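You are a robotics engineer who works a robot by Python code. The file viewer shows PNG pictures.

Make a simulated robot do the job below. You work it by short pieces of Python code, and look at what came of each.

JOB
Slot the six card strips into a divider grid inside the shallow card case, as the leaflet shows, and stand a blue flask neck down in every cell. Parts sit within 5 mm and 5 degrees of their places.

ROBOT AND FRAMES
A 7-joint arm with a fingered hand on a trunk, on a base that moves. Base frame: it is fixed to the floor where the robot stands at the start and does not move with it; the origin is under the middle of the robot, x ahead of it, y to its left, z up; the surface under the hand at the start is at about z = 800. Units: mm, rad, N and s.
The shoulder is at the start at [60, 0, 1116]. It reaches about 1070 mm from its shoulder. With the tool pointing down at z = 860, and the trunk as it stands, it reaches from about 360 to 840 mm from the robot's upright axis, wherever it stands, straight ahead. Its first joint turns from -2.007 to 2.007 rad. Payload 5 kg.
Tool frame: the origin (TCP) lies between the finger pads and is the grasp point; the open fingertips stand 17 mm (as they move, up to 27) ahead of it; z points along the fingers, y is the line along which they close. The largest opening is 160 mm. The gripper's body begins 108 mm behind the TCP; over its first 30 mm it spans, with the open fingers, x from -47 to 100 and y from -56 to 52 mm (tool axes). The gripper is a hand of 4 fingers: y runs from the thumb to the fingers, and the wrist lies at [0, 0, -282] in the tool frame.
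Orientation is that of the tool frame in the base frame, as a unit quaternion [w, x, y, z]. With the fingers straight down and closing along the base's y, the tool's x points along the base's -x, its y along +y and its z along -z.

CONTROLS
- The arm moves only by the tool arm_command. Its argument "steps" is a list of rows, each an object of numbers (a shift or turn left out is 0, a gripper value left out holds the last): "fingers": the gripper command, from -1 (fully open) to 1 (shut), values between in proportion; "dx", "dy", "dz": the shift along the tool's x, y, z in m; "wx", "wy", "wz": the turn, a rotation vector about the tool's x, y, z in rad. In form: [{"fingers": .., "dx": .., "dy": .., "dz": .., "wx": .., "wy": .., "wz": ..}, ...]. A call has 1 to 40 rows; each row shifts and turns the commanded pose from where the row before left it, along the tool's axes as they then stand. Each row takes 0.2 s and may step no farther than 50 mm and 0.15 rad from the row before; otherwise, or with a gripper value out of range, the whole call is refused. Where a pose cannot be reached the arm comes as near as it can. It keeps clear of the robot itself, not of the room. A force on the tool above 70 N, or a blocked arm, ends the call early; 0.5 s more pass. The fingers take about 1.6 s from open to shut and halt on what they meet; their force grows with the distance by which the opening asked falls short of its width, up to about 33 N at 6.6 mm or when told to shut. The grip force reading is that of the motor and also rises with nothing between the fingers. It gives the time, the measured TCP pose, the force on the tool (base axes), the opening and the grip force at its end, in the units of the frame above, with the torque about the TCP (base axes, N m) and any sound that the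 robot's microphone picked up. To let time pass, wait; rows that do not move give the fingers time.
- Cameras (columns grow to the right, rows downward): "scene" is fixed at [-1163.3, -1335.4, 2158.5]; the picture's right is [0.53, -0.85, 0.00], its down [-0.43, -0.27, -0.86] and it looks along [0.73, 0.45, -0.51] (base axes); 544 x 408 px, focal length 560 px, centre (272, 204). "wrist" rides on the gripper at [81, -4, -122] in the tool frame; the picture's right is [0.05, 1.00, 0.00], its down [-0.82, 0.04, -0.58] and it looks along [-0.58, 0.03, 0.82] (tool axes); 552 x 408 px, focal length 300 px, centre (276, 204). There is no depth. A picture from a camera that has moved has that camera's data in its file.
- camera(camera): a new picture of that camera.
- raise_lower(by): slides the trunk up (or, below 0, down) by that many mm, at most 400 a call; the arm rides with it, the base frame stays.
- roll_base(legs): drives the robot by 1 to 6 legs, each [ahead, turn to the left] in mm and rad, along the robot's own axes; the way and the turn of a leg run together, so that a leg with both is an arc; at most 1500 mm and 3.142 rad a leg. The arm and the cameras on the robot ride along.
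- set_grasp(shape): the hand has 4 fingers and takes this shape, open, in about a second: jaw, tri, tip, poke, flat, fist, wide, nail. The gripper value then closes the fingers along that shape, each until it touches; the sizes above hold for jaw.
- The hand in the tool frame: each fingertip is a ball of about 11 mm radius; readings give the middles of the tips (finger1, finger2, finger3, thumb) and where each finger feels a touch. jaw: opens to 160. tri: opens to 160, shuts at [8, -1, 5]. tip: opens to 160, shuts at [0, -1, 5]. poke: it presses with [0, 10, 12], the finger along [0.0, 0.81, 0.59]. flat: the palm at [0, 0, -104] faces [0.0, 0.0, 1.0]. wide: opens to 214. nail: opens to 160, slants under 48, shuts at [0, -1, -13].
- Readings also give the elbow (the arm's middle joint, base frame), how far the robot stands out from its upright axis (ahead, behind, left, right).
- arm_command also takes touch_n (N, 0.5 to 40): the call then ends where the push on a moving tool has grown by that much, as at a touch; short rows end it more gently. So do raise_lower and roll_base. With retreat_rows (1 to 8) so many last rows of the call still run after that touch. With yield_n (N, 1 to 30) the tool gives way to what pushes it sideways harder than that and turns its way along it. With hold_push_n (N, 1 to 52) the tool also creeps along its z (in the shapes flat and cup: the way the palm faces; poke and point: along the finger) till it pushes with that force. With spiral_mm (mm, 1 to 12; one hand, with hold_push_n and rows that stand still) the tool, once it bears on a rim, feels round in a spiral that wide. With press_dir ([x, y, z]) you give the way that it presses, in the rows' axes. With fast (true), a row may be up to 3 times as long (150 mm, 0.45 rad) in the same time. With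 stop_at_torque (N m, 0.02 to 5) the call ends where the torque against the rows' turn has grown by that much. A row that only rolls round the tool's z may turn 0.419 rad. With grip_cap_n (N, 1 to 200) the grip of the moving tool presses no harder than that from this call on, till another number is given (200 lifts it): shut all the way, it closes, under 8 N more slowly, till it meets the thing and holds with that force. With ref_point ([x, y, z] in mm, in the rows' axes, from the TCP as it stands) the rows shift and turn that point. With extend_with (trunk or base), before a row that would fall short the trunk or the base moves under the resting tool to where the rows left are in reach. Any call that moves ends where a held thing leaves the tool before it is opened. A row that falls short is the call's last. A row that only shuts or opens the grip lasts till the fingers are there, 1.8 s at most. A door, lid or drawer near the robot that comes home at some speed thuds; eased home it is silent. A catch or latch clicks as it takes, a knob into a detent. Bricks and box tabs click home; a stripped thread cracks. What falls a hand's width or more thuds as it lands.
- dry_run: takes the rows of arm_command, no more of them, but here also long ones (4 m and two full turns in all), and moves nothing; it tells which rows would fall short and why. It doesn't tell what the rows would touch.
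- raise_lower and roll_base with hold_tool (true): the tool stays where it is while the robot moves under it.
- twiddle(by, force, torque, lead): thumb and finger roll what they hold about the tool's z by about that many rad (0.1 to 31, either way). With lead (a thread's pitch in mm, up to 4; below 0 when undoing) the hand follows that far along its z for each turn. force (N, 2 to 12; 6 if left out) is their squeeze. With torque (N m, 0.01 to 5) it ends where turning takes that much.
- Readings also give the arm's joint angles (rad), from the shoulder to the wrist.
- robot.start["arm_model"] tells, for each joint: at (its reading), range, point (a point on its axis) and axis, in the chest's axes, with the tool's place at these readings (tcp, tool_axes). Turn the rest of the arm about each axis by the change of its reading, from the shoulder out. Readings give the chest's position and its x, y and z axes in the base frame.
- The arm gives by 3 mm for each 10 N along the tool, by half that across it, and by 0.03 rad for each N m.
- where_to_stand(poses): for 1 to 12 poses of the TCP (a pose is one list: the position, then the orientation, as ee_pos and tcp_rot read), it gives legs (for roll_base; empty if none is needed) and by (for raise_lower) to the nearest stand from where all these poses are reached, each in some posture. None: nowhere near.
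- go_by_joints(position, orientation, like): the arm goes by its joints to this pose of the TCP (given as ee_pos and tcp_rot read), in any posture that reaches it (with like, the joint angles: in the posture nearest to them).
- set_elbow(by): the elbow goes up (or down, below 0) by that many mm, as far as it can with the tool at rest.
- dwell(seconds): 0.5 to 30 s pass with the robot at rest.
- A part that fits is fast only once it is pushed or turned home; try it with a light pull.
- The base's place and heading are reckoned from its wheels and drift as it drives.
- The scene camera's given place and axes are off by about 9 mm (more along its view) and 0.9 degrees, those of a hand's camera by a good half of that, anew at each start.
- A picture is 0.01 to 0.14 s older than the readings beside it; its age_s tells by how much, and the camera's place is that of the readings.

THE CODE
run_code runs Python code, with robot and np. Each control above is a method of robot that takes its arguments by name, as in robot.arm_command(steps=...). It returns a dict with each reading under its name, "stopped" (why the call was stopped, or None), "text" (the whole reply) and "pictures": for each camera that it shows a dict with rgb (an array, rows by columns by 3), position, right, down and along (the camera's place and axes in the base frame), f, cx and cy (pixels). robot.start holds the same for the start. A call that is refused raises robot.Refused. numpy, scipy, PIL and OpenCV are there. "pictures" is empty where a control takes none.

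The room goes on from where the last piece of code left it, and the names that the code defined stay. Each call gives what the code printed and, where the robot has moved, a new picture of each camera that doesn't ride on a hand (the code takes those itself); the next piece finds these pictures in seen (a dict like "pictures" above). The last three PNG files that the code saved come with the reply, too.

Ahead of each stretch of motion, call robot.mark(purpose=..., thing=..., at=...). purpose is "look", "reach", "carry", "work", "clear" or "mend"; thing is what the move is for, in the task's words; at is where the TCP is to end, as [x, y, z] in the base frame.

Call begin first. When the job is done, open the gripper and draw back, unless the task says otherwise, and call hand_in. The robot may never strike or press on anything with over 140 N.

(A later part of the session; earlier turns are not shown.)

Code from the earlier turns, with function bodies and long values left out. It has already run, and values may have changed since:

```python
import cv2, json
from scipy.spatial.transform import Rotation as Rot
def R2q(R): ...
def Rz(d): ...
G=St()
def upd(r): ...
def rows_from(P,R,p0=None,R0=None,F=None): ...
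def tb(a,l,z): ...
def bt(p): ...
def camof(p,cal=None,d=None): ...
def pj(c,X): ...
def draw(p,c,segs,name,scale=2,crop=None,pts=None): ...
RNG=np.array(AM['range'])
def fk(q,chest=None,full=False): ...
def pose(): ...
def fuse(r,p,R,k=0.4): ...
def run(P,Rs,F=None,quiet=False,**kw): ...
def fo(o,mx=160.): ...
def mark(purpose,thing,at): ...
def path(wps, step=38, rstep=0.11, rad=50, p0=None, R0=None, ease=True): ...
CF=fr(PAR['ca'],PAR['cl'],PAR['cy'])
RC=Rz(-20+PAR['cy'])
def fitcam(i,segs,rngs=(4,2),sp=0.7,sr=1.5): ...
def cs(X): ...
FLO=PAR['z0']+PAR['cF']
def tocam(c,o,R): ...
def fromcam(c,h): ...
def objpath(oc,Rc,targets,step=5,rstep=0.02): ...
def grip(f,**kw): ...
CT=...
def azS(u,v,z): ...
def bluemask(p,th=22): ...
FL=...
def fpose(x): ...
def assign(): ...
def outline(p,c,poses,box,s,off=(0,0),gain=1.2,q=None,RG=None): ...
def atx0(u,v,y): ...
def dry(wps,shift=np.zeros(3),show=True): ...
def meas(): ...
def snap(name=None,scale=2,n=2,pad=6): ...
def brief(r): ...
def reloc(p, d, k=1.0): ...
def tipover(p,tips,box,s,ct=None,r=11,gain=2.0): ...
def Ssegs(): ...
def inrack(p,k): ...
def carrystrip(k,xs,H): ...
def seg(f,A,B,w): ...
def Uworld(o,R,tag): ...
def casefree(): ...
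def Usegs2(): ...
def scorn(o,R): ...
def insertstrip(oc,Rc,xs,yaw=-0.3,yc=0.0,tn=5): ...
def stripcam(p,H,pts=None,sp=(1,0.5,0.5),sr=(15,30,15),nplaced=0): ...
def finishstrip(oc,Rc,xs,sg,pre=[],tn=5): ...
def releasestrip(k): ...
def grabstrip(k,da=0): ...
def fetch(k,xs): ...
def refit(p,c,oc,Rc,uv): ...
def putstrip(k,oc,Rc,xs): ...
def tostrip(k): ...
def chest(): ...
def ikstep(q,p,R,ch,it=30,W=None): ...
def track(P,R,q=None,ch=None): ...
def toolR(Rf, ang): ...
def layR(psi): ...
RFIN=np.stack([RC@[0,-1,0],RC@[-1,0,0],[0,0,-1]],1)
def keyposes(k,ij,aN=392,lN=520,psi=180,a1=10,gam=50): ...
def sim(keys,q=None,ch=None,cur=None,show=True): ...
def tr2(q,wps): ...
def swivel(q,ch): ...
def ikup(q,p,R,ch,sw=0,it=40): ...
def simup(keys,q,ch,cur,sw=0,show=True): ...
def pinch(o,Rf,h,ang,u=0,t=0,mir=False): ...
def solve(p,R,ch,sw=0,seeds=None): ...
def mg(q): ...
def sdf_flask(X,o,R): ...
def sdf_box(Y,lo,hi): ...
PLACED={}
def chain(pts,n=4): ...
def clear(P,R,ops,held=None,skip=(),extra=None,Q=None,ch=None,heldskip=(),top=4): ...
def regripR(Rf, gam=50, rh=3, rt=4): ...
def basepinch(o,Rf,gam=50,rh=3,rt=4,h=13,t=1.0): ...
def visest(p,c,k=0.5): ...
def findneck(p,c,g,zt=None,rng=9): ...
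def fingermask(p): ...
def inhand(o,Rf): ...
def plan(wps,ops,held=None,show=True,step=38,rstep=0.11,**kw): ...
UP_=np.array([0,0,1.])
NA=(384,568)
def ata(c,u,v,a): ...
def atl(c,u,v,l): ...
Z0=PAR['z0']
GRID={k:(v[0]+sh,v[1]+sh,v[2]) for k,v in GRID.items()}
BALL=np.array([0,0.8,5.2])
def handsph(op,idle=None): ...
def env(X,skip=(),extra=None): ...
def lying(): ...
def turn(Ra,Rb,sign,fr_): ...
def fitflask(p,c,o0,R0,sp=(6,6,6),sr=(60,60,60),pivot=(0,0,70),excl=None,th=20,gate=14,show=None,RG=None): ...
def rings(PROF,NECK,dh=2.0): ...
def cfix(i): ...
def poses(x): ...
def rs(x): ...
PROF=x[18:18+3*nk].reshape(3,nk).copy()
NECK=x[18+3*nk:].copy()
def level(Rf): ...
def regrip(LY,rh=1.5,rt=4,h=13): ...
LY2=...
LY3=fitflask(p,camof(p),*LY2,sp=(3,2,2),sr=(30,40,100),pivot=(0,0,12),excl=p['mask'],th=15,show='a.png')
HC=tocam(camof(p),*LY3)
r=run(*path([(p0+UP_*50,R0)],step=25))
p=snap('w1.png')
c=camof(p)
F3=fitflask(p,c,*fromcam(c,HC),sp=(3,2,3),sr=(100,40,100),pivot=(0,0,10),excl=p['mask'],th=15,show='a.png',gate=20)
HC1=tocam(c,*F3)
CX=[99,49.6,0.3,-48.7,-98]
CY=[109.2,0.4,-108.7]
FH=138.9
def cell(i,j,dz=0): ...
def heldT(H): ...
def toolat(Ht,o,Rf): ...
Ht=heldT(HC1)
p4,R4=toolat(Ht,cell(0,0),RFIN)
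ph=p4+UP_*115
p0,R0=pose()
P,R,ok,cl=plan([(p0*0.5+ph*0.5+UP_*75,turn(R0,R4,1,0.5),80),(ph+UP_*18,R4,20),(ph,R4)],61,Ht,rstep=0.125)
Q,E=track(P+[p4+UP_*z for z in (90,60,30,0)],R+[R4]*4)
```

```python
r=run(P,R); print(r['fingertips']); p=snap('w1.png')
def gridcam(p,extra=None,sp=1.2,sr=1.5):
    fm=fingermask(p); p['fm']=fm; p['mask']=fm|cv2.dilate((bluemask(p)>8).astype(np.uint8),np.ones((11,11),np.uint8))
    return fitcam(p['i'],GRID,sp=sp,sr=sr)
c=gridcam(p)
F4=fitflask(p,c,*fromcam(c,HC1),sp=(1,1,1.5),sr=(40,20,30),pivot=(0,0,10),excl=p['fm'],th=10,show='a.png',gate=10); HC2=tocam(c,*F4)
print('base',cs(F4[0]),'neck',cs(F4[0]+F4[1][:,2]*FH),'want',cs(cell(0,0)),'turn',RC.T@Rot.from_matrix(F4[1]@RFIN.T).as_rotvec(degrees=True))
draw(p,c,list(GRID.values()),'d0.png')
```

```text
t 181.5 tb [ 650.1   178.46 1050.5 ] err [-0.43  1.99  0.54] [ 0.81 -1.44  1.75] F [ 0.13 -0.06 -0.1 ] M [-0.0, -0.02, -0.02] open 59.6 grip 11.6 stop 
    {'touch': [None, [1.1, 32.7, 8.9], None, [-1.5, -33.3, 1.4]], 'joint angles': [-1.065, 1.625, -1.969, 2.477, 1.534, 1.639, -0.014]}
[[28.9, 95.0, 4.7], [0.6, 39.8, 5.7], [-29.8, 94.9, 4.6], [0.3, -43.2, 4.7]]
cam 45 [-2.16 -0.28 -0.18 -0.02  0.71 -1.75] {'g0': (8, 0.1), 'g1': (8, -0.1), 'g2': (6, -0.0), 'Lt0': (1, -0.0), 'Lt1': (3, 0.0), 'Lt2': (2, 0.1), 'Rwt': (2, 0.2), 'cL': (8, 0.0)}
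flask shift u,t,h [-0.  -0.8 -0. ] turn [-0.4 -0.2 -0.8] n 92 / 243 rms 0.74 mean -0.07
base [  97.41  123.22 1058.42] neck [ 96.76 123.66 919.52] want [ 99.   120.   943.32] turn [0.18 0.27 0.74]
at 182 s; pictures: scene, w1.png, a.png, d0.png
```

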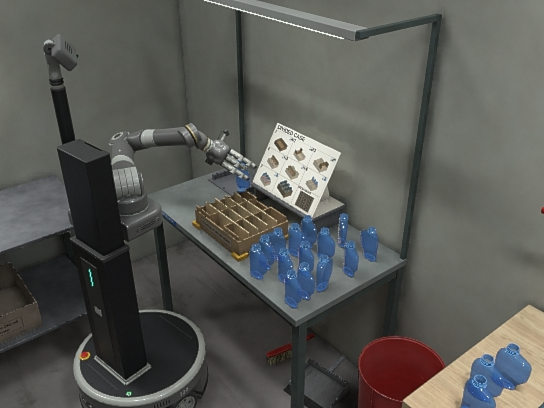

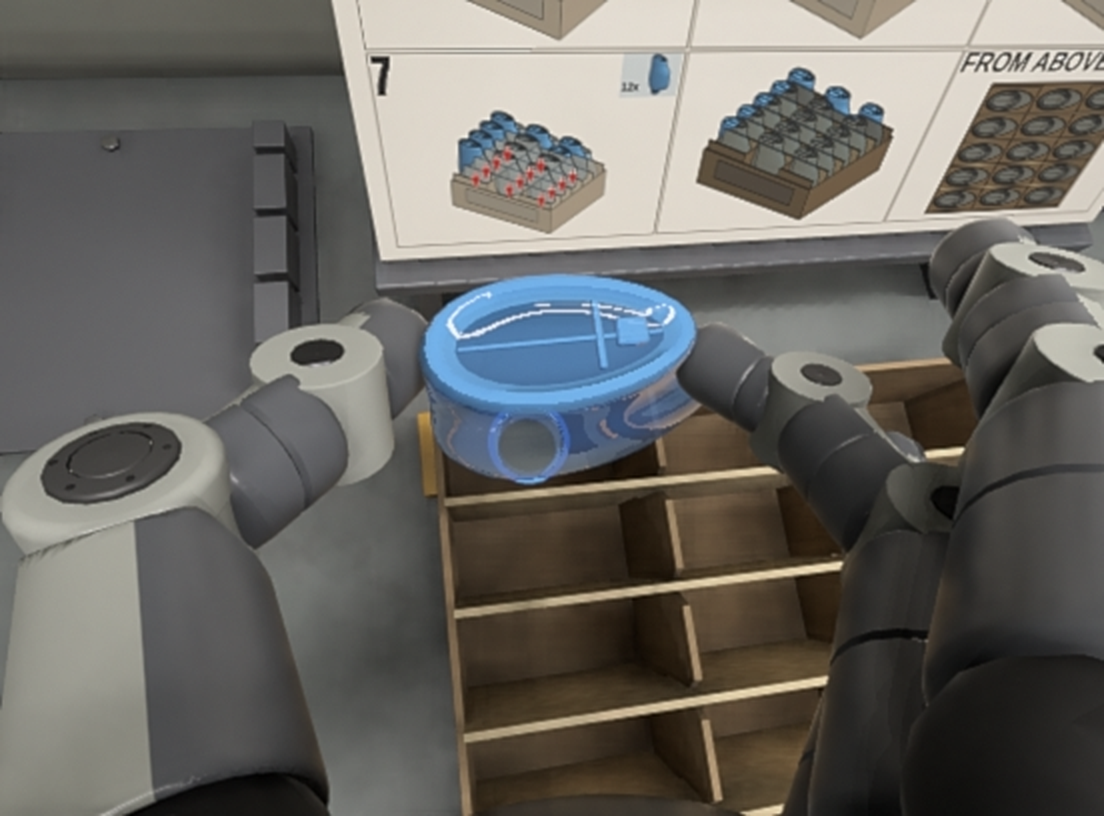

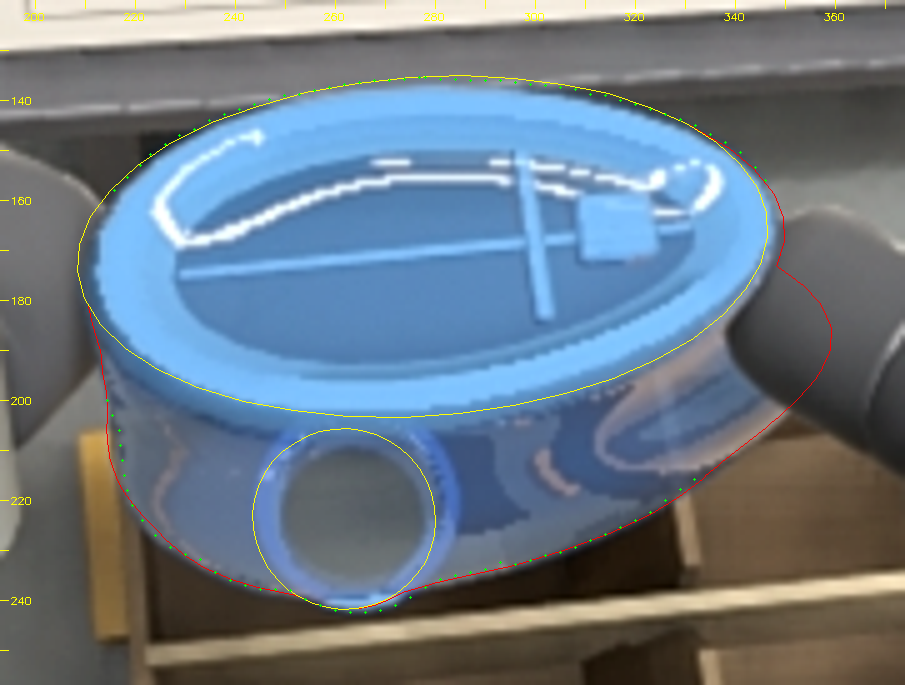

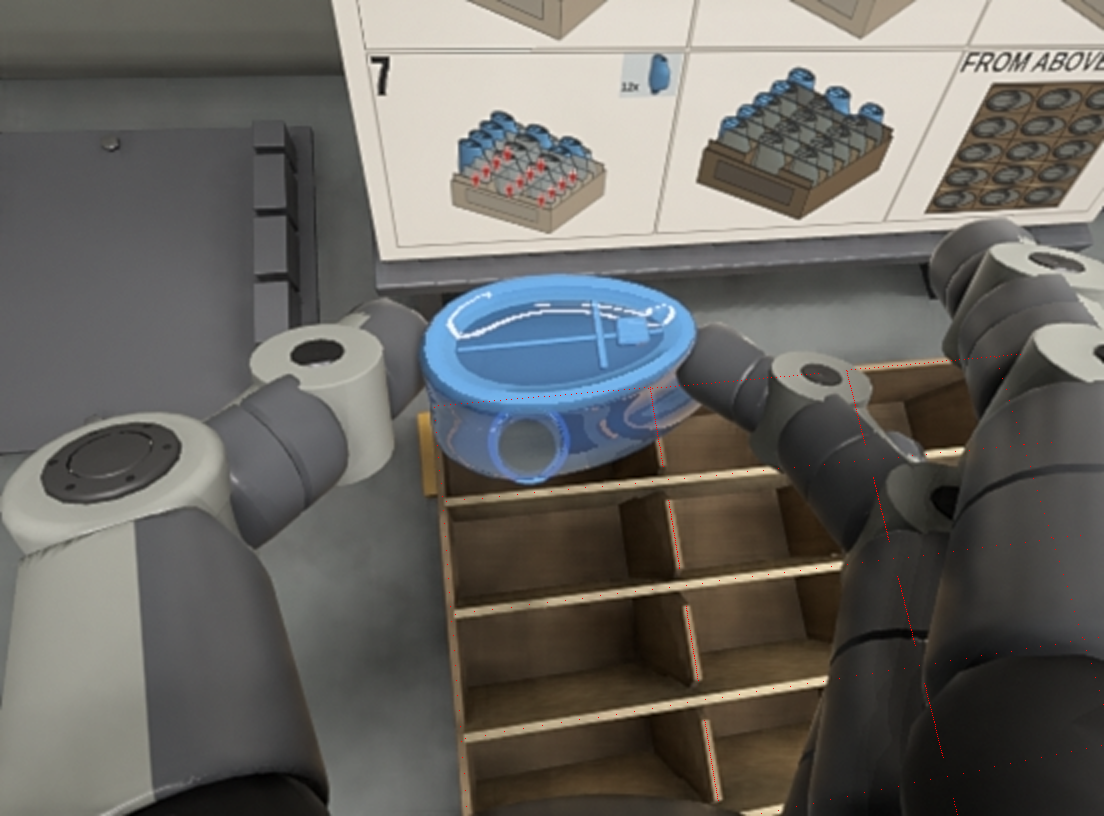

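```python
P,R=objpath(*F4,[(cell(0,0,100),RFIN,8),(cell(0,0,6),RFIN,10),(cell(0,0,-3),RFIN,2)])
r=run(P,R,touch_n=2.5); print(r['fingertips'],'left',np.linalg.norm(P[-1]-pose()[0])); p=snap('w1.png')
c=gridcam(p); F5=fitflask(p,c,*fromcam(c,HC2),sp=(1,1,1.5),sr=(20,20,20),pivot=(0,0,10),excl=p['fm'],th=10,gate=4)
print('base',cs(F5[0]),'neck',cs(F5[0]+F5[1][:,2]*FH),'want',cs(cell(0,0)),'turn',RC.T@Rot.from_matrix(F5[1]@RFIN.T).as_rotvec(degrees=True))
```

```text
t 187.8 tb [652.52 174.77 933.8 ] err [0.55 0.71 1.74] [-3.38 -4.48 -3.38] F [0.33 0.55 0.4 ] M [0.01, 0.04, 0.0] open 59.8 grip 11.9 stop stopped in row 17: the force on the tool changed by as much as was asked; the commanded po
    {'touch': [None, [1.4, 33.0, 9.0], None, [-1.8, -32.5, 2.3]], 'joint angles': [-1.138, 1.752, -1.613, 2.529, 1.955, 1.456, 0.035]}
[[28.9, 95.0, 4.7], [0.6, 39.8, 5.7], [-29.8, 94.9, 4.6], [0.3, -43.2, 4.7]] left 1.9624458362732644
cam 46 [-1.74  0.67 -0.2   1.76  1.17 -2.09] {'g0': (3, 0.3), 'g1': (6, -0.0), 'Lt0': (1, -0.2), 'Lwt2': (1, 0.1), 'cL': (7, -0.0), 'cB': (7, -0.1)}
flask shift u,t,h [ 0.3 -0.1  0.6] turn [ 0.7 -0.4  0.5] n 72 / 122 rms 1.0 mean -0.17
base [ 99.85 120.26 940.85] neck [101.61 120.69 801.97] want [ 99.   120.   943.32] turn [ 0.19 -0.72 -0.74]
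at 188 s; pictures: scene, w1.png
```

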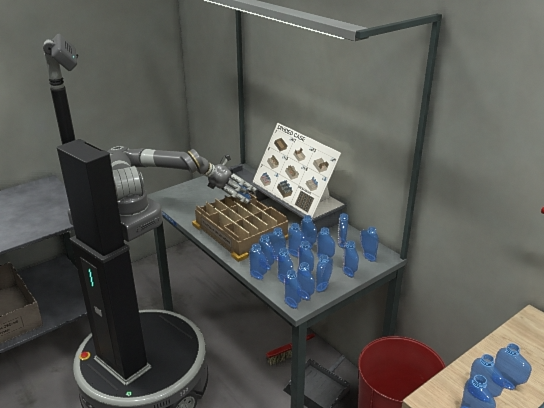

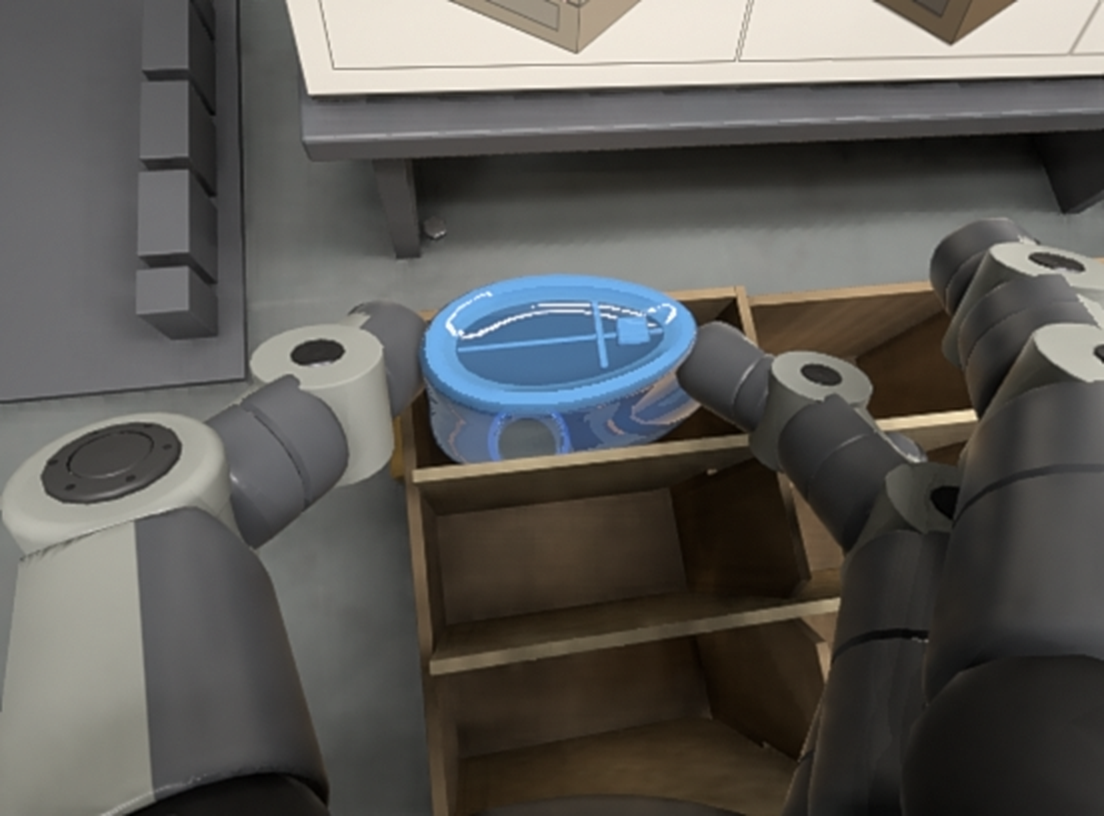

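```python
p0,R0=pose(); mark('clear','blue flask 1',p0+UP_*80)
r=grip(fo(82)); print(r['fingertips'],r['time'])
r=run(*path([(p0+UP_*85,R0)],step=30)); p=snap('w1.png'); c=gridcam(p)
def standing(p,c,ij,show=None):
    # only the part above the dividers is seen: fit the base rim
    o0=cell(*ij,-2); RG=tuple(v[:9] for v in rings(PROF,NECK,3))
    X=o0+np.array([[u,t,h] for u in (-45,45) for t in (-26,4) for h in (0,4)])@RFIN.T; ex=np.ones((408,552),np.uint8); cv2.fillConvexPoly(ex,cv2.convexHull(pj(c,X).astype(np.int32)),0)
    o,R=fitflask(p,c,o0,RFIN,sp=(4,4,1),sr=(10,10,80),pivot=(0,0,0),excl=ex|p['fm'],th=15,gate=12,show=show,RG=RG)
    print('cell',ij,'base off',cs(o)-cs(cell(*ij))); return o,R
standing(p,c,(0,0),'a.png'); PLACED['c00']=(cell(0,0),RFIN)
```

```text
[[29.3, 119.9, -10.8], [0.5, 51.6, 7.6], [-30.3, 124.3, -13.8], [-0.7, -53.5, 4.0]] 189.3
t 190.6 tb [ 651.95  172.86 1018.5 ] err [-0.57 -1.92 -0.3 ] [ 0.67  2.66 -1.6 ] F [-0.61  0.2   0.2 ] M [0.02, -0.0, 0.02] open 80.9 grip 0.0 stop 
    {'joint angles': [-1.107, 1.578, -1.852, 2.496, 1.662, 1.482, 0.005]}
cam 47 [-1.19  0.2  -1.41  1.69  0.33 -1.57] {'g0': (6, 0.1), 'g1': (8, 0.0), 'g2': (6, 0.0), 'Lt0': (3, -0.1), 'Lt1': (3, 0.1), 'Lwt2': (1, 0.0), 'Rt4': (1, -0.4), 'Rwt': (2, 0.1), 'cL': (8, 0.0), 'cB': (2, -0.1)}
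flask shift u,t,h [ 1.3 -1.3 -0.4] turn [-0.  -0.   0.2] n 37 / 40 rms 0.5 mean 0.12
cell (0, 0) base off [ 1.26 -1.3  -1.59]
at 191 s; pictures: scene, w1.png, a.png
```

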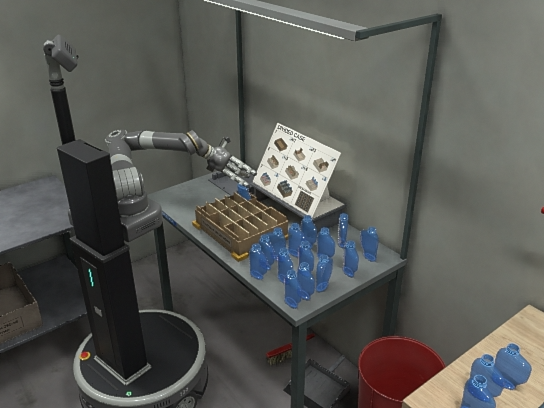

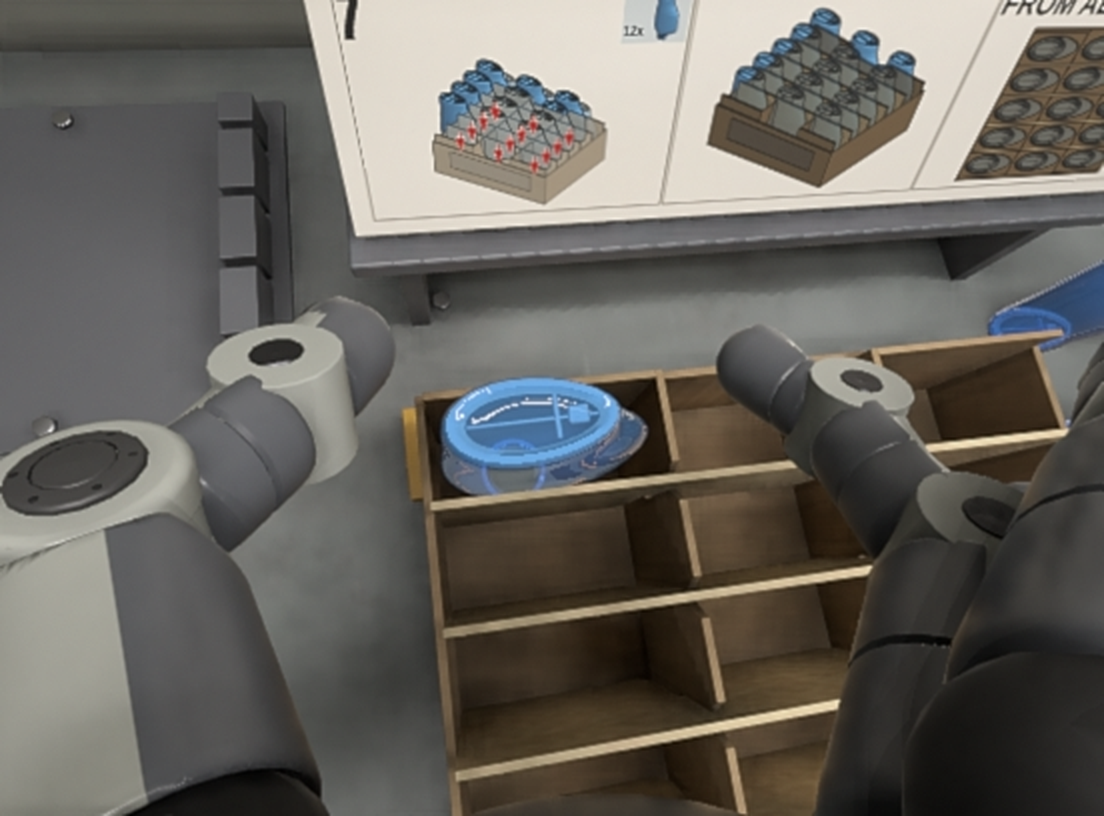

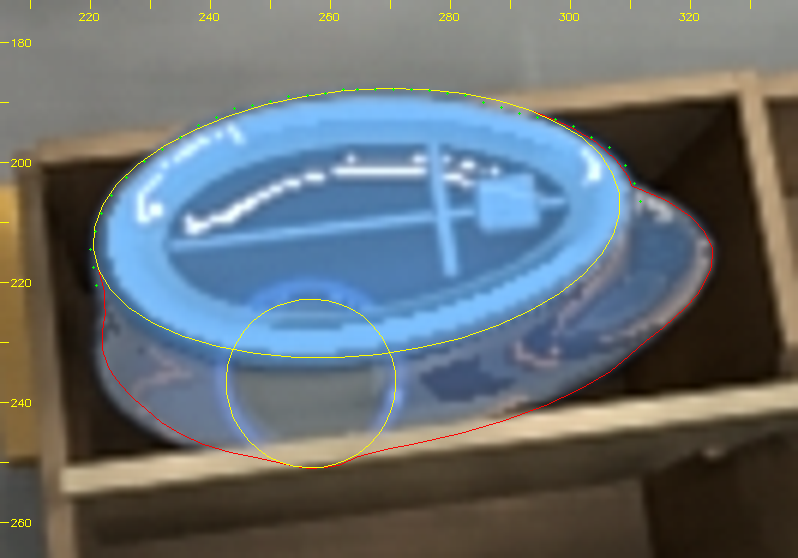

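```python
FL[5]=np.array([712.5,-204.8,-93.7]); FL[13]=np.array([835.6,-290.9,-127.2]); FL[11]=np.array([568.4,-452.5,10.8]); FL[14][2]=95
STAND={k:fpose(FL[k]) for k in FL if k}
G.idle=(95,108,124); ch=chest()
for k,sk in ((1,()),(2,()),(2,(1,)),(6,(1,2))):
    for a1 in (0,10):
        p1,R1=pinch(*STAND[k],130.5,a1,mir=True); print(k,a1,clear([p1],[R1],54,skip=sk+(k,),top=3))
for k,ij in ((1,(0,1)),(2,(0,2)),(6,(1,2))):
    p1,R1=pinch(*STAND[k],130.5,8,mir=True)
    for sw in (-15,0):
        q=solve(p1+UP_*75,R1,ch,sw); print(k,sw,q)
        RL_=layR(140); oL_=tb(*NA,Z0+18)-RL_[:,2]*130.5; p2,R2=pinch(oL_,RL_,130.5,8,mir=True); p3,R3=regrip((oL_,RL_)); p4,R4=toolat(Ht,cell(*ij),RFIN)
        keys=[('pick',p1,R1),('lift',p1+UP_*150,R1),('mid',tb(540,200,1090),turn(R1,R2,-1,0.35)),('mid2',tb(470,480,1010),turn(R1,R2,-1,0.75)),('lay',p2,R2),('up',p2+UP_*80,turn(R2,R3,-1,0.08)),('m',(p2+p3)/2+UP_*100,turn(R2,R3,-1,0.54)),('regrip',p3,R3),('m',(p3+p4)/2+UP_*150,turn(R3,R4,1,0.5)),('hov',p4+UP_*115,R4),('place',p4,R4)]
        qq,cur,w_=sim(keys,q,ch,(p1+UP_*75,R1),show=(k==1 and sw==-15) or (k==6 and sw==-15)); print('worst',w_)
```

```text
1 0 [(25.1, 'f3', 'case', 0), (41.1, 'f2', 2, 0), (42.4, 'th', 6, 0)]
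1 10 [(20.2, 'f3', 'case', 0), (37.9, 'th', 6, 0), (40.5, 'f2', 2, 0)]
2 0 [(16.4, 'f1', 'case', 0), (16.7, 'f3', 'case', 0), (32.0, 'th', 1, 0)]
2 10 [(11.6, 'f3', 'case', 0), (21.6, 'f1', 'case', 0), (33.1, 'th', 1, 0)]
2 0 [(16.4, 'f1', 'case', 0), (16.7, 'f3', 'case', 0), (36.4, 'th', 6, 0)]
2 10 [(11.6, 'f3', 'case', 0), (21.6, 'f1', 'case', 0), (35.3, 'th', 6, 0)]
6 0 [(4.7, 'f3', 3, 0), (41.4, 'th', 10, 0), (62.5, 'f1', 3, 0)]
6 10 [(0.3, 'f3', 3, 0), (40.8, 'th', 10, 0), (59.5, 'f1', 3, 0)]
1 -15 [ 1.56  0.48  0.57  1.67 -0.79  1.39 -2.76]
pick      [ 418. -238.  936.] [ 1.54  0.57  0.54  1.73 -0.81  1.22 -2.62] err 0.0 elbow [ 201.  -13. 1419.]
lift      [ 418. -238. 1086.] [ 1.56  0.41  0.58  1.56 -0.81  1.59 -2.89] err 0.0 elbow [ 186.   39. 1454.]
mid       [ 540.  200. 1090.] [ 0.66 -0.29  0.52  2.31 -0.34  0.84 -1.54] err 0.0 elbow [  71.  268. 1493.]
mid2      [ 470.  480. 1010.] [-0.25  0.57  0.94  2.2  -1.97  2.01  0.33] err 0.001 elbow [ 324.  339. 1426.]
lay       [380. 571. 819.] [-0.97  1.27  0.44  1.63 -2.19  2.48  0.51] err 0.0 elbow [ 269.  569. 1194.]
up        [380. 571. 899.] [-0.97  1.11  0.39  1.57 -2.08  2.61  0.39] err 0.0 elbow [ 265.  552. 1251.]
m         [429. 531. 921.] [-0.38  1.11  0.56  1.23 -1.55  2.71  1.04] err 0.0 elbow [ 425.  425. 1253.]
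regrip    [478. 492. 823.] [ 0.62  1.16  1.04  1.85 -0.73  1.16  2.61] err 0.0 elbow [ 473.   91. 1246.]
m         [ 564.  280. 1029.] [ 1.36  0.41  1.54  2.11 -0.85  1.15  2.28] err 0.0 elbow [ 227.   87. 1466.]
hov       [ 650.   68. 1050.] [ 1.95  0.71  1.72  2.43 -2.15  0.73  2.85] err 0.001 elbow [ 122.  -35. 1410.]
place     [650.  68. 935.] [ 1.7   1.    1.38  2.49 -2.7   1.01  2.97] err 0.0 elbow [ 186. -113. 1314.]
worst 0.0008745175020278856
1 0 [ 1.12  0.42 -0.    1.67 -0.51  1.33 -2.94]
worst 0.0006193695103802872
2 -15 [ 1.39  0.53  0.51  1.57 -0.78  1.47 -2.5 ]
worst 0.5253652016828017
2 0 [ 1.01  0.48 -0.    1.57 -0.5   1.41 -2.67]
worst 0.5253652016826899
6 -15 [ 1.34  0.74  0.38  1.18 -0.85  1.64 -2.75]
pick      [ 484. -323.  936.] [ 1.35  0.81  0.38  1.26 -0.82  1.46 -2.64] err 0.0 elbow [ 264.  -61. 1351.]
lift      [ 484. -323. 1086.] [ 1.31  0.7   0.36  1.04 -0.91  1.86 -2.89] err 0.0 elbow [ 261.  -31. 1383.]
mid       [ 540.  200. 1090.] [ 0.74 -0.29  0.6   2.29 -0.33  0.86 -1.42] err 0.0 elbow [  75.  276. 1492.]
mid2      [ 470.  480. 1010.] [-0.26  0.57  0.92  2.18 -1.95  2.01  0.36] err 0.001 elbow [ 323.  341. 1425.]
lay       [380. 571. 819.] [-0.98  1.26  0.43  1.63 -2.17  2.47  0.51] err 0.0 elbow [ 267.  569. 1195.]
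up        [380. 571. 899.] [-0.97  1.11  0.38  1.57 -2.07  2.6   0.4 ] err 0.0 elbow [ 263.  553. 1251.]
m         [429. 531. 921.] [-0.36  1.12  0.59  1.23 -1.59  2.73  1.04] err 0.0 elbow [ 429.  422. 1250.]
regrip    [478. 492. 823.] [ 0.67  1.25  1.13  1.85 -0.88  1.22  2.69] err 0.0 elbow [ 476.   72. 1218.]
m         [ 539.  225. 1029.] [ 1.6   0.59  1.75  2.19 -1.05  1.26  2.29] err 0.0 elbow [ 200.   15. 1438.]
hov       [ 600.  -41. 1050.] [ 1.93  1.85  2.07  2.41 -2.58  1.78  1.64] err 0.0 elbow [  99. -162. 1022.]
place     [600. -41. 935.] [ 1.95  2.17  1.89  2.43 -2.86  1.82  1.46] err 0.033 elbow [ 102. -112.  903.]
worst 0.03310896581776623
6 0 [ 1.13  0.72 -0.    1.18 -0.58  1.6  -2.88]
worst 0.03310896581775978
at 191 s; pictures: none, as the robot has not moved
```

```python
def jplan(p,R,qlike,ops,held=None,**kw):
    ch=chest(); q0=np.array(G.last['joint angles']); q1,e=ikstep(qlike,p,R,ch,60)
    Q=[q0+(q1-q0)*t for t in np.linspace(0,1,25)]; PR=[fk(q,ch) for q in Q]; P=[x[0] for x in PR]
    d=(P[-1]-P[0])/np.linalg.norm(P[-1]-P[0]); dev=max(np.linalg.norm((x-P[0])-((x-P[0])@d)*d) for x in P)
    cl=clear(P,[x[1] for x in PR],ops,held,Q=Q,**kw)
    print('joint path to',q1,'ik err',round(e,4),'dev',round(dev),'sink',round(min(P[0][2],P[-1][2])-min(x[2] for x in P)),'top',round(max(x[2] for x in P)),cl); return q1,cl,np.array([bt(x) for x in P])
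def gojoints(p,R,q):
    po=G.oR.T@(p-G.ot); Ro=G.oR.T@R
    r=robot.go_by_joints(position=[float(x) for x in po],orientation=R2q(Ro),like=[float(x) for x in q]); fuse(r,p,R); brief(r); return r
G.idle=(124,)
p1,R1=pinch(*STAND[1],130.5,8,mir=True); ph=p1+UP_*95
q=solve(ph,R1,ch,-18); q1,cl,tr=jplan(ph,R1,q,82); print(tr[::3].round().T)
G.idle=(95,110)
QLAY=np.array([-1.714,0.876,-0.494,1.887,-1.232,1.735,0.463])
```

```text
joint path to [ 1.64  0.48  0.68  1.64 -0.86  1.47 -2.76] ik err 0.0 dev 360 sink 287 top 1031 [(-70.5, 'wrist', 'case', 12), (-64.2, 'f1', 'case', 5), (-63.6, 'th', 'case', 3), (-62.9, 'f2', 'case', 17)]
[[ 653.  556.  446.  385.  379.  402.  430.  442.  418.]
 [ 174.   74.   74.  117.  139.  110.   27.  -98. -238.]
 [1018.  850.  756.  732.  752.  790.  839.  913. 1031.]]
at 191 s; pictures: none, as the robot has not moved
```

```python
def seq(segs,q,ch,cur,show=True,rstep=0.125):
    out=[]
    for n,wps in segs:
        P,R=path(wps,38,rstep,p0=cur[0],R0=cur[1]); Q,E=track(P,R,q,ch); q=Q[-1]; cur=(P[-1],R[-1]); m=np.minimum(Q-RNG[:,0],RNG[:,1]-Q).min(0)
        if show: print(f'{n:8s}',len(P),q,'sw',round(swivel(q,ch)),'margin',round(m.min(),2),'j',m.argmin()+1,'err',E.max().round(3),'maxdq',np.abs(np.diff(Q,axis=0)).max().round(2) if len(Q)>1 else 0)
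        out.append((P,R,Q,E))
    return q,cur,out
def cycleA(k,ij,cur,a1=8,m1=(540,200,1090,0.35),m2=(470,480,1010,0.75)):
    p1,R1=pinch(*STAND[k],130.5,a1,mir=True); RL_=layR(140); oL_=tb(*NA,Z0+18)-RL_[:,2]*130.5; p2,R2=pinch(oL_,RL_,130.5,a1+1,mir=True); p3,R3=regrip((oL_,RL_),rt=5); p4,R4=toolat(Ht,cell(*ij),RFIN)
    pa=p2-R2[:,2]*22+UP_*75; ph=p3+UP_*62-R3[:,2]*15
    return [('topick',[((cur[0]+p1)/2+UP_*70,turn(cur[1],R1,1,0.5),80),(p1+UP_*80,R1)]),('pick',[(p1,R1)]),
      ('carry',[(p1+UP_*150,R1,40),(tb(*m1[:3]),turn(R1,R2,-1,m1[3]),100),(tb(*m2[:3]),turn(R1,R2,-1,m2[3]),80),(p2+UP_*60,R2,40),(p2+UP_*6,R2)]),
      ('swing',[(pa,turn(R2,R3,-1,0.08),30),((pa+ph)/2+UP_*25,turn(R2,R3,-1,0.54),0),(ph,R3)]),('regrip',[(p3,R3)]),
      ('tocell',[(p3+UP_*50,R3,40),((p3+p4)/2+UP_*158,turn(R3,R4,1,0.5),80),(p4+UP_*133,R4,20),(p4+UP_*115,R4)]),('place',[(p4,R4)]),('out',[(p4+UP_*70,R4)])]
q=np.array(G.last['joint angles']); cur=pose()
for k,ij in ((1,(0,1)),(2,(0,2)),(6,(1,2))):
    print('--',k); sg=cycleA(k,ij,cur,a1=8 if k!=6 else 0); q,cur,out=seq(sg,q,ch,cur)
    if k==1: print(robot.dry_run(steps=rows_from(out[0][0]+out[1][0],out[0][1]+out[1][1]))['text'])
```

```text
-- 1
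topick   29 [ 0.98  0.42 -0.18  1.66 -0.43  1.34 -3.  ] sw 4 margin 0.0 j 7 err 0.0 maxdq 0.28
pick     4 [ 0.99  0.52 -0.17  1.74 -0.35  1.13 -2.92] sw 5 margin 0.01 j 7 err 0.0 maxdq 0.07
carry    31 [-0.96  1.24  0.45  1.65 -2.18  2.47  0.51] sw -27 margin 0.01 j 2 err 0.001 maxdq 0.43
swing    26 [ 0.71  1.16  1.23  1.84 -0.84  1.36  2.65] sw -60 margin 0.01 j 6 err 0.0 maxdq 0.19
regrip   3 [ 0.67  1.26  1.13  1.84 -0.89  1.24  2.68] sw -60 margin 0.32 j 7 err 0.0 maxdq 0.06
tocell   17 [ 1.9   0.89  1.76  2.43 -2.2   0.94  2.69] sw -55 margin 0.04 j 1 err 0.0 maxdq 0.3
place    5 [ 1.71  1.03  1.39  2.49 -2.69  1.04  2.93] sw -58 margin 0.07 j 4 err 0.0 maxdq 0.13
out      3 [ 1.83  0.91  1.61  2.47 -2.39  0.94  2.82] sw -54 margin 0.08 j 4 err 0.0 maxdq 0.15
every row is in reach
fingertips at the last pose, as now bent (base frame): [[310.0, -242.0, 956.0], [319.0, -319.0, 930.0], [368.0, -256.0, 947.0], [294.0, -421.0, 933.0]]
-- 2
topick   27 [ 1.85  1.12  1.56  1.57 -1.85  2.11 -2.31] sw -71 margin 0.0 j 1 err 0.001 maxdq 0.52
pick     4 [ 1.86  1.25  1.51  1.64 -1.91  2.   -2.19] sw -74 margin 0.1 j 1 err 0.001 maxdq 0.04
carry    30 [-0.88  1.29  0.55  1.65 -2.39  2.65  0.4 ] sw -34 margin 0.03 j 1 err 0.0 maxdq 0.26
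swing    26 [ 0.65  1.03  1.1   1.84 -0.65  1.3   2.53] sw -50 margin 0.02 j 6 err 0.001 maxdq 0.18
regrip   3 [ 0.6   1.14  1.01  1.84 -0.69  1.16  2.56] sw -51 margin 0.44 j 7 err 0.0 maxdq 0.07
tocell   19 [ 1.95  1.47  1.86  2.3  -2.32  1.32  2.01] sw -91 margin 0.0 j 1 err 0.0 maxdq 0.31
place    5 [ 1.95  1.82  1.68  2.36 -2.7   1.42  1.9 ] sw -106 margin 0.0 j 1 err 0.001 maxdq 0.11
out      3 [ 1.92  1.72  1.85  2.34 -2.55  1.49  1.87] sw -104 margin 0.01 j 1 err 0.0 maxdq 0.08
-- 6
topick   27 [ 1.86  1.22  1.57  1.29 -1.92  2.06 -2.55] sw -78 margin 0.0 j 1 err 0.001 maxdq 0.31
pick     4 [ 1.88  1.34  1.55  1.38 -1.98  1.95 -2.44] sw -81 margin 0.08 j 1 err 0.001 maxdq 0.04
carry    33 [-0.96  1.35  0.46  1.57 -2.55  2.84  0.21] sw -29 margin 0.01 j 6 err 0.0 maxdq 0.29
swing    26 [-0.5   0.69 -0.45  1.84  0.32  1.6   1.5 ] sw 16 margin 0.01 j 6 err 0.0 maxdq 0.15
regrip   3 [-0.49  0.83 -0.42  1.84  0.46  1.48  1.46] sw 18 margin 0.72 j 4 err 0.001 maxdq 0.07
tocell   19 [-0.78 -0.27 -1.54  2.41 -0.82 -0.13  1.93] sw -16 margin 0.0 j 2 err 0.001 maxdq 0.22
place    5 [-1.75 -0.31 -2.57  2.48 -0.36 -0.51  1.64] sw -10 margin 0.0 j 2 err 0.032 maxdq 0.36
out      3 [-1.52 -0.16 -2.35  2.45 -0.75 -0.38  2.02] sw -7 margin 0.01 j 2 err 0.001 maxdq 0.2
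at 191 s; pictures: scene
```

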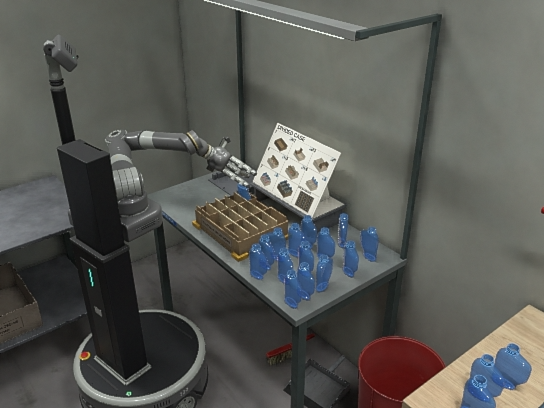

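```python
def yp(Rf0,psi0,dpsi,pitch):
    # flask frame: upright one tipped by pitch toward -t, heading turned by dpsi
    return Rz(dpsi)@Rot.from_rotvec(Rf0[:,0]*np.radians(pitch)).as_matrix()@Rf0
def cycleA(k,ij,cur,a1=8,v=(580,150,1075,0.1,0.05,500,480,1020,0.5,0.55),yaw=0):
    o,Rf=STAND[k]; Rf=Rz(yaw)@Rf; p1,R1=pinch(o,Rf,130.5,a1,mir=True); RL_=layR(140); oL_=tb(*NA,Z0+18)-RL_[:,2]*130.5; p2,R2=pinch(oL_,RL_,130.5,a1+1,mir=True); p3,R3=regrip((oL_,RL_),rt=5); p4,R4=toolat(Ht,cell(*ij),RFIN)
    psi0=FL[k][2]+yaw+270; dpsi=140-psi0; rel=Rf.T@R1
    Rm=lambda fy,fp: yp(Rf,psi0,dpsi*fy,90*fp)@rel
    pa=p2-R2[:,2]*22+UP_*75; ph=p3+UP_*62-R3[:,2]*15
    return [('topick',[((cur[0]+p1)/2+UP_*70,turn(cur[1],R1,1,0.5),80),(p1+UP_*80,R1)]),('pick',[(p1,R1)]),
      ('carry',[(p1+UP_*150,R1,40),(tb(*v[:3]),Rm(*v[3:5]),120),(tb(*v[5:8]),Rm(*v[8:10]),100),(p2+UP_*60,R2,40),(p2+UP_*6,R2)]),
      ('swing',[(pa,turn(R2,R3,-1,0.08),30),((pa+ph)/2+UP_*25,turn(R2,R3,-1,0.54),0),(ph,R3)]),('regrip',[(p3,R3)]),
      ('tocell',[(p3+UP_*50,R3,40),((p3+p4)/2+UP_*158,turn(R3,R4,1,0.5),80),(p4+UP_*133,R4,20),(p4+UP_*115,R4)]),('place',[(p4,R4)]),('out',[(p4+UP_*70,R4)])]
q=np.array(G.last['joint angles']); cur=pose(); sg=cycleA(1,(0,1),cur); qp,curp,_=seq(sg[:2],q,ch,cur,show=False)
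print(np.abs(yp(STAND[1][1],0,140-(FL[1][2]+270),90)-layR(140)).max())
for v in [(580,150,1075,0.1,0.05,500,480,1020,0.5,0.55),(600,150,1075,0.5,0.0,520,480,1020,1.0,0.3),(600,150,1075,0,0.0,520,520,1020,0,0.3),(600,150,1075,1,0.0,480,520,1020,1.5,0.4),(620,150,1075,1.5,0.1,520,500,1020,1.8,0.6),(620,150,1075,-0.5,0.0,480,560,1020,0,0.2),(540,150,1075,1.0,0.0,440,480,1020,1.0,0.0)]:
    sg=cycleA(1,(0,1),cur,v=v); print(v); seq(sg[2:4],qp,ch,curp)
```

```text
6.661338147750939e-16
(580, 150, 1075, 0.1, 0.05, 500, 480, 1020, 0.5, 0.55)
carry    32 [-1.    1.23  0.4   1.65 -2.09  2.39  0.55] sw -24 margin 0.01 j 7 err 0.001 maxdq 0.48
swing    26 [ 0.56  0.9   0.93  1.84 -0.45  1.26  2.38] sw -39 margin 0.05 j 6 err 0.001 maxdq 0.18
(600, 150, 1075, 0.5, 0.0, 520, 480, 1020, 1.0, 0.3)
carry    34 [-1.15  1.18  0.21  1.65 -1.82  2.17  0.63] sw -12 margin 0.01 j 7 err 0.0 maxdq 0.27
swing    26 [-0.21  0.65 -0.09  1.84  0.2   1.45  1.7 ] sw 3 margin 0.21 j 6 err 0.0 maxdq 0.12
(600, 150, 1075, 0, 0.0, 520, 520, 1020, 0, 0.3)
carry    37 [-1.13  1.19  0.24  1.65 -1.85  2.19  0.63] sw -14 margin 0.01 j 7 err 0.001 maxdq 0.4
swing    26 [-0.15  0.64 -0.01  1.84  0.17  1.43  1.74] sw 0 margin 0.2 j 6 err 0.0 maxdq 0.12
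(600, 150, 1075, 1, 0.0, 480, 520, 1020, 1.5, 0.4)
carry    35 [-1.14  1.18  0.22  1.65 -1.84  2.18  0.63] sw -13 margin 0.01 j 7 err 0.001 maxdq 0.21
swing    26 [-0.18  0.64 -0.05  1.84  0.19  1.44  1.72] sw 2 margin 0.21 j 6 err 0.0 maxdq 0.12
(620, 150, 1075, 1.5, 0.1, 520, 500, 1020, 1.8, 0.6)
carry    34 [-1.12  1.19  0.25  1.65 -1.87  2.21  0.62] sw -14 margin 0.01 j 7 err 0.001 maxdq 0.21
swing    26 [-0.11  0.64  0.04  1.84  0.15  1.41  1.77] sw -1 margin 0.19 j 6 err 0.0 maxdq 0.13
(620, 150, 1075, -0.5, 0.0, 480, 560, 1020, 0, 0.2)
carry    39 [-1.17  1.18  0.18  1.65 -1.78  2.13  0.64] sw -10 margin 0.01 j 7 err 0.0 maxdq 0.33
swing    26 [-0.3   0.65 -0.2   1.84  0.24  1.49  1.64] sw 7 margin 0.23 j 6 err 0.0 maxdq 0.12
(540, 150, 1075, 1.0, 0.0, 440, 480, 1020, 1.0, 0.0)
carry    37 [-1.16  1.18  0.2   1.65 -1.81  2.16  0.64] sw -12 margin 0.01 j 7 err 0.0 maxdq 0.27
swing    26 [-0.24  0.65 -0.13  1.84  0.22  1.47  1.68] sw 4 margin 0.22 j 6 err 0.0 maxdq 0.12
at 191 s; pictures: none, as the robot has not moved
```

```python
VA=(600,150,1075,0.9,0.0,480,520,1020,1.3,0.35)
q=np.array(G.last['joint angles']); cur=pose()
for k,ij in ((1,(0,1)),(2,(0,2)),(6,(1,2))):
    print('--',k); sg=cycleA(k,ij,cur,a1=8 if k!=6 else 0,v=VA); q,cur,out=seq(sg,q,ch,cur)
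```

```text
-- 1
topick   29 [ 0.98  0.42 -0.18  1.66 -0.43  1.34 -3.  ] sw 4 margin 0.0 j 7 err 0.0 maxdq 0.28
pick     4 [ 0.99  0.52 -0.17  1.74 -0.35  1.13 -2.92] sw 5 margin 0.01 j 7 err 0.0 maxdq 0.07
carry    35 [-1.14  1.18  0.22  1.65 -1.83  2.18  0.63] sw -13 margin 0.01 j 7 err 0.0 maxdq 0.2
swing    26 [-0.2   0.64 -0.07  1.84  0.2   1.45  1.71] sw 2 margin 0.21 j 6 err 0.0 maxdq 0.12
regrip   3 [-0.2   0.78 -0.06  1.84  0.3   1.3   1.68] sw 2 margin 0.72 j 4 err 0.001 maxdq 0.07
tocell   17 [ 0.34 -0.01 -0.15  2.43 -0.33 -0.19  1.84] sw 0 margin 0.13 j 4 err 0.001 maxdq 0.32
place    5 [ 0.34  0.3  -0.16  2.49 -0.02 -0.62  1.77] sw 3 margin 0.07 j 4 err 0.0 maxdq 0.11
out      3 [ 0.35  0.1  -0.15  2.47 -0.16 -0.35  1.76] sw 1 margin 0.08 j 4 err 0.0 maxdq 0.13
-- 2
topick   27 [ 0.82  0.49 -0.27  1.57 -2.71 -1.43  1.19] sw 7 margin 0.1 j 4 err 0.001 maxdq 0.35
pick     4 [ 0.82  0.58 -0.26  1.64 -2.75 -1.22  1.11] sw 8 margin 0.11 j 5 err 0.0 maxdq 0.07
carry    34 [-1.95  2.6  -2.17  1.88 -1.16 -2.08  3.  ] sw 154 margin 0.0 j 1 err 0.296 maxdq 0.85
swing    26 [-0.36  2.71 -2.57  2.25 -2.86 -2.86  2.45] sw 167 margin 0.0 j 1 err 1.013 maxdq 0.44
regrip   3 [-0.38  2.71 -2.57  2.22 -2.86 -2.86  2.42] sw 167 margin 0.0 j 2 err 0.88 maxdq 0.01
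tocell   19 [ 1.35  2.7  -2.57  2.57 -2.86 -2.86 -0.05] sw 166 margin 0.0 j 2 err 1.176 maxdq 0.24
place    5 [ 1.34  2.71 -2.57  2.57 -2.86 -2.86 -0.07] sw 167 margin 0.0 j 2 err 0.883 maxdq 0.01
out      3 [ 1.34  2.71 -2.57  2.57 -2.86 -2.86 -0.06] sw 167 margin 0.0 j 2 err 0.882 maxdq 0.01
-- 6
topick   27 [ 1.54  2.7  -2.57  2.57 -2.86 -2.86 -3.  ] sw 166 margin 0.0 j 2 err 1.424 maxdq 0.26
pick     4 [ 1.54  2.71 -2.57  2.57 -2.86 -2.86 -3.  ] sw 167 margin 0.0 j 2 err 1.385 maxdq 0.0
carry    37 [ 1.95  2.71 -0.22  2.2  -0.95 -2.25 -2.61] sw 172 margin 0.0 j 1 err 1.531 maxdq 2.39
swing    26 [ 0.76  1.85  1.79  1.84  2.7  -2.02  1.06] sw -110 margin 0.0 j 1 err 1.16 maxdq 1.89
regrip   3 [ 0.77  1.99  1.72  1.84  2.55 -2.01  1.  ] sw -114 margin 0.2 j 5 err 0.0 maxdq 0.08
tocell   19 [ 1.54  2.27  2.46  2.41  1.84 -2.49 -0.26] sw -149 margin 0.07 j 6 err 0.001 maxdq 0.43
place    5 [ 1.63  2.68  2.32  2.47  1.39 -2.27 -0.71] sw -161 margin 0.03 j 2 err 0.0 maxdq 0.16
out      3 [ 1.6   2.4   2.37  2.45  1.67 -2.38 -0.41] sw -151 margin 0.1 j 2 err 0.0 maxdq 0.15
at 191 s; pictures: none, as the robot has not moved
```

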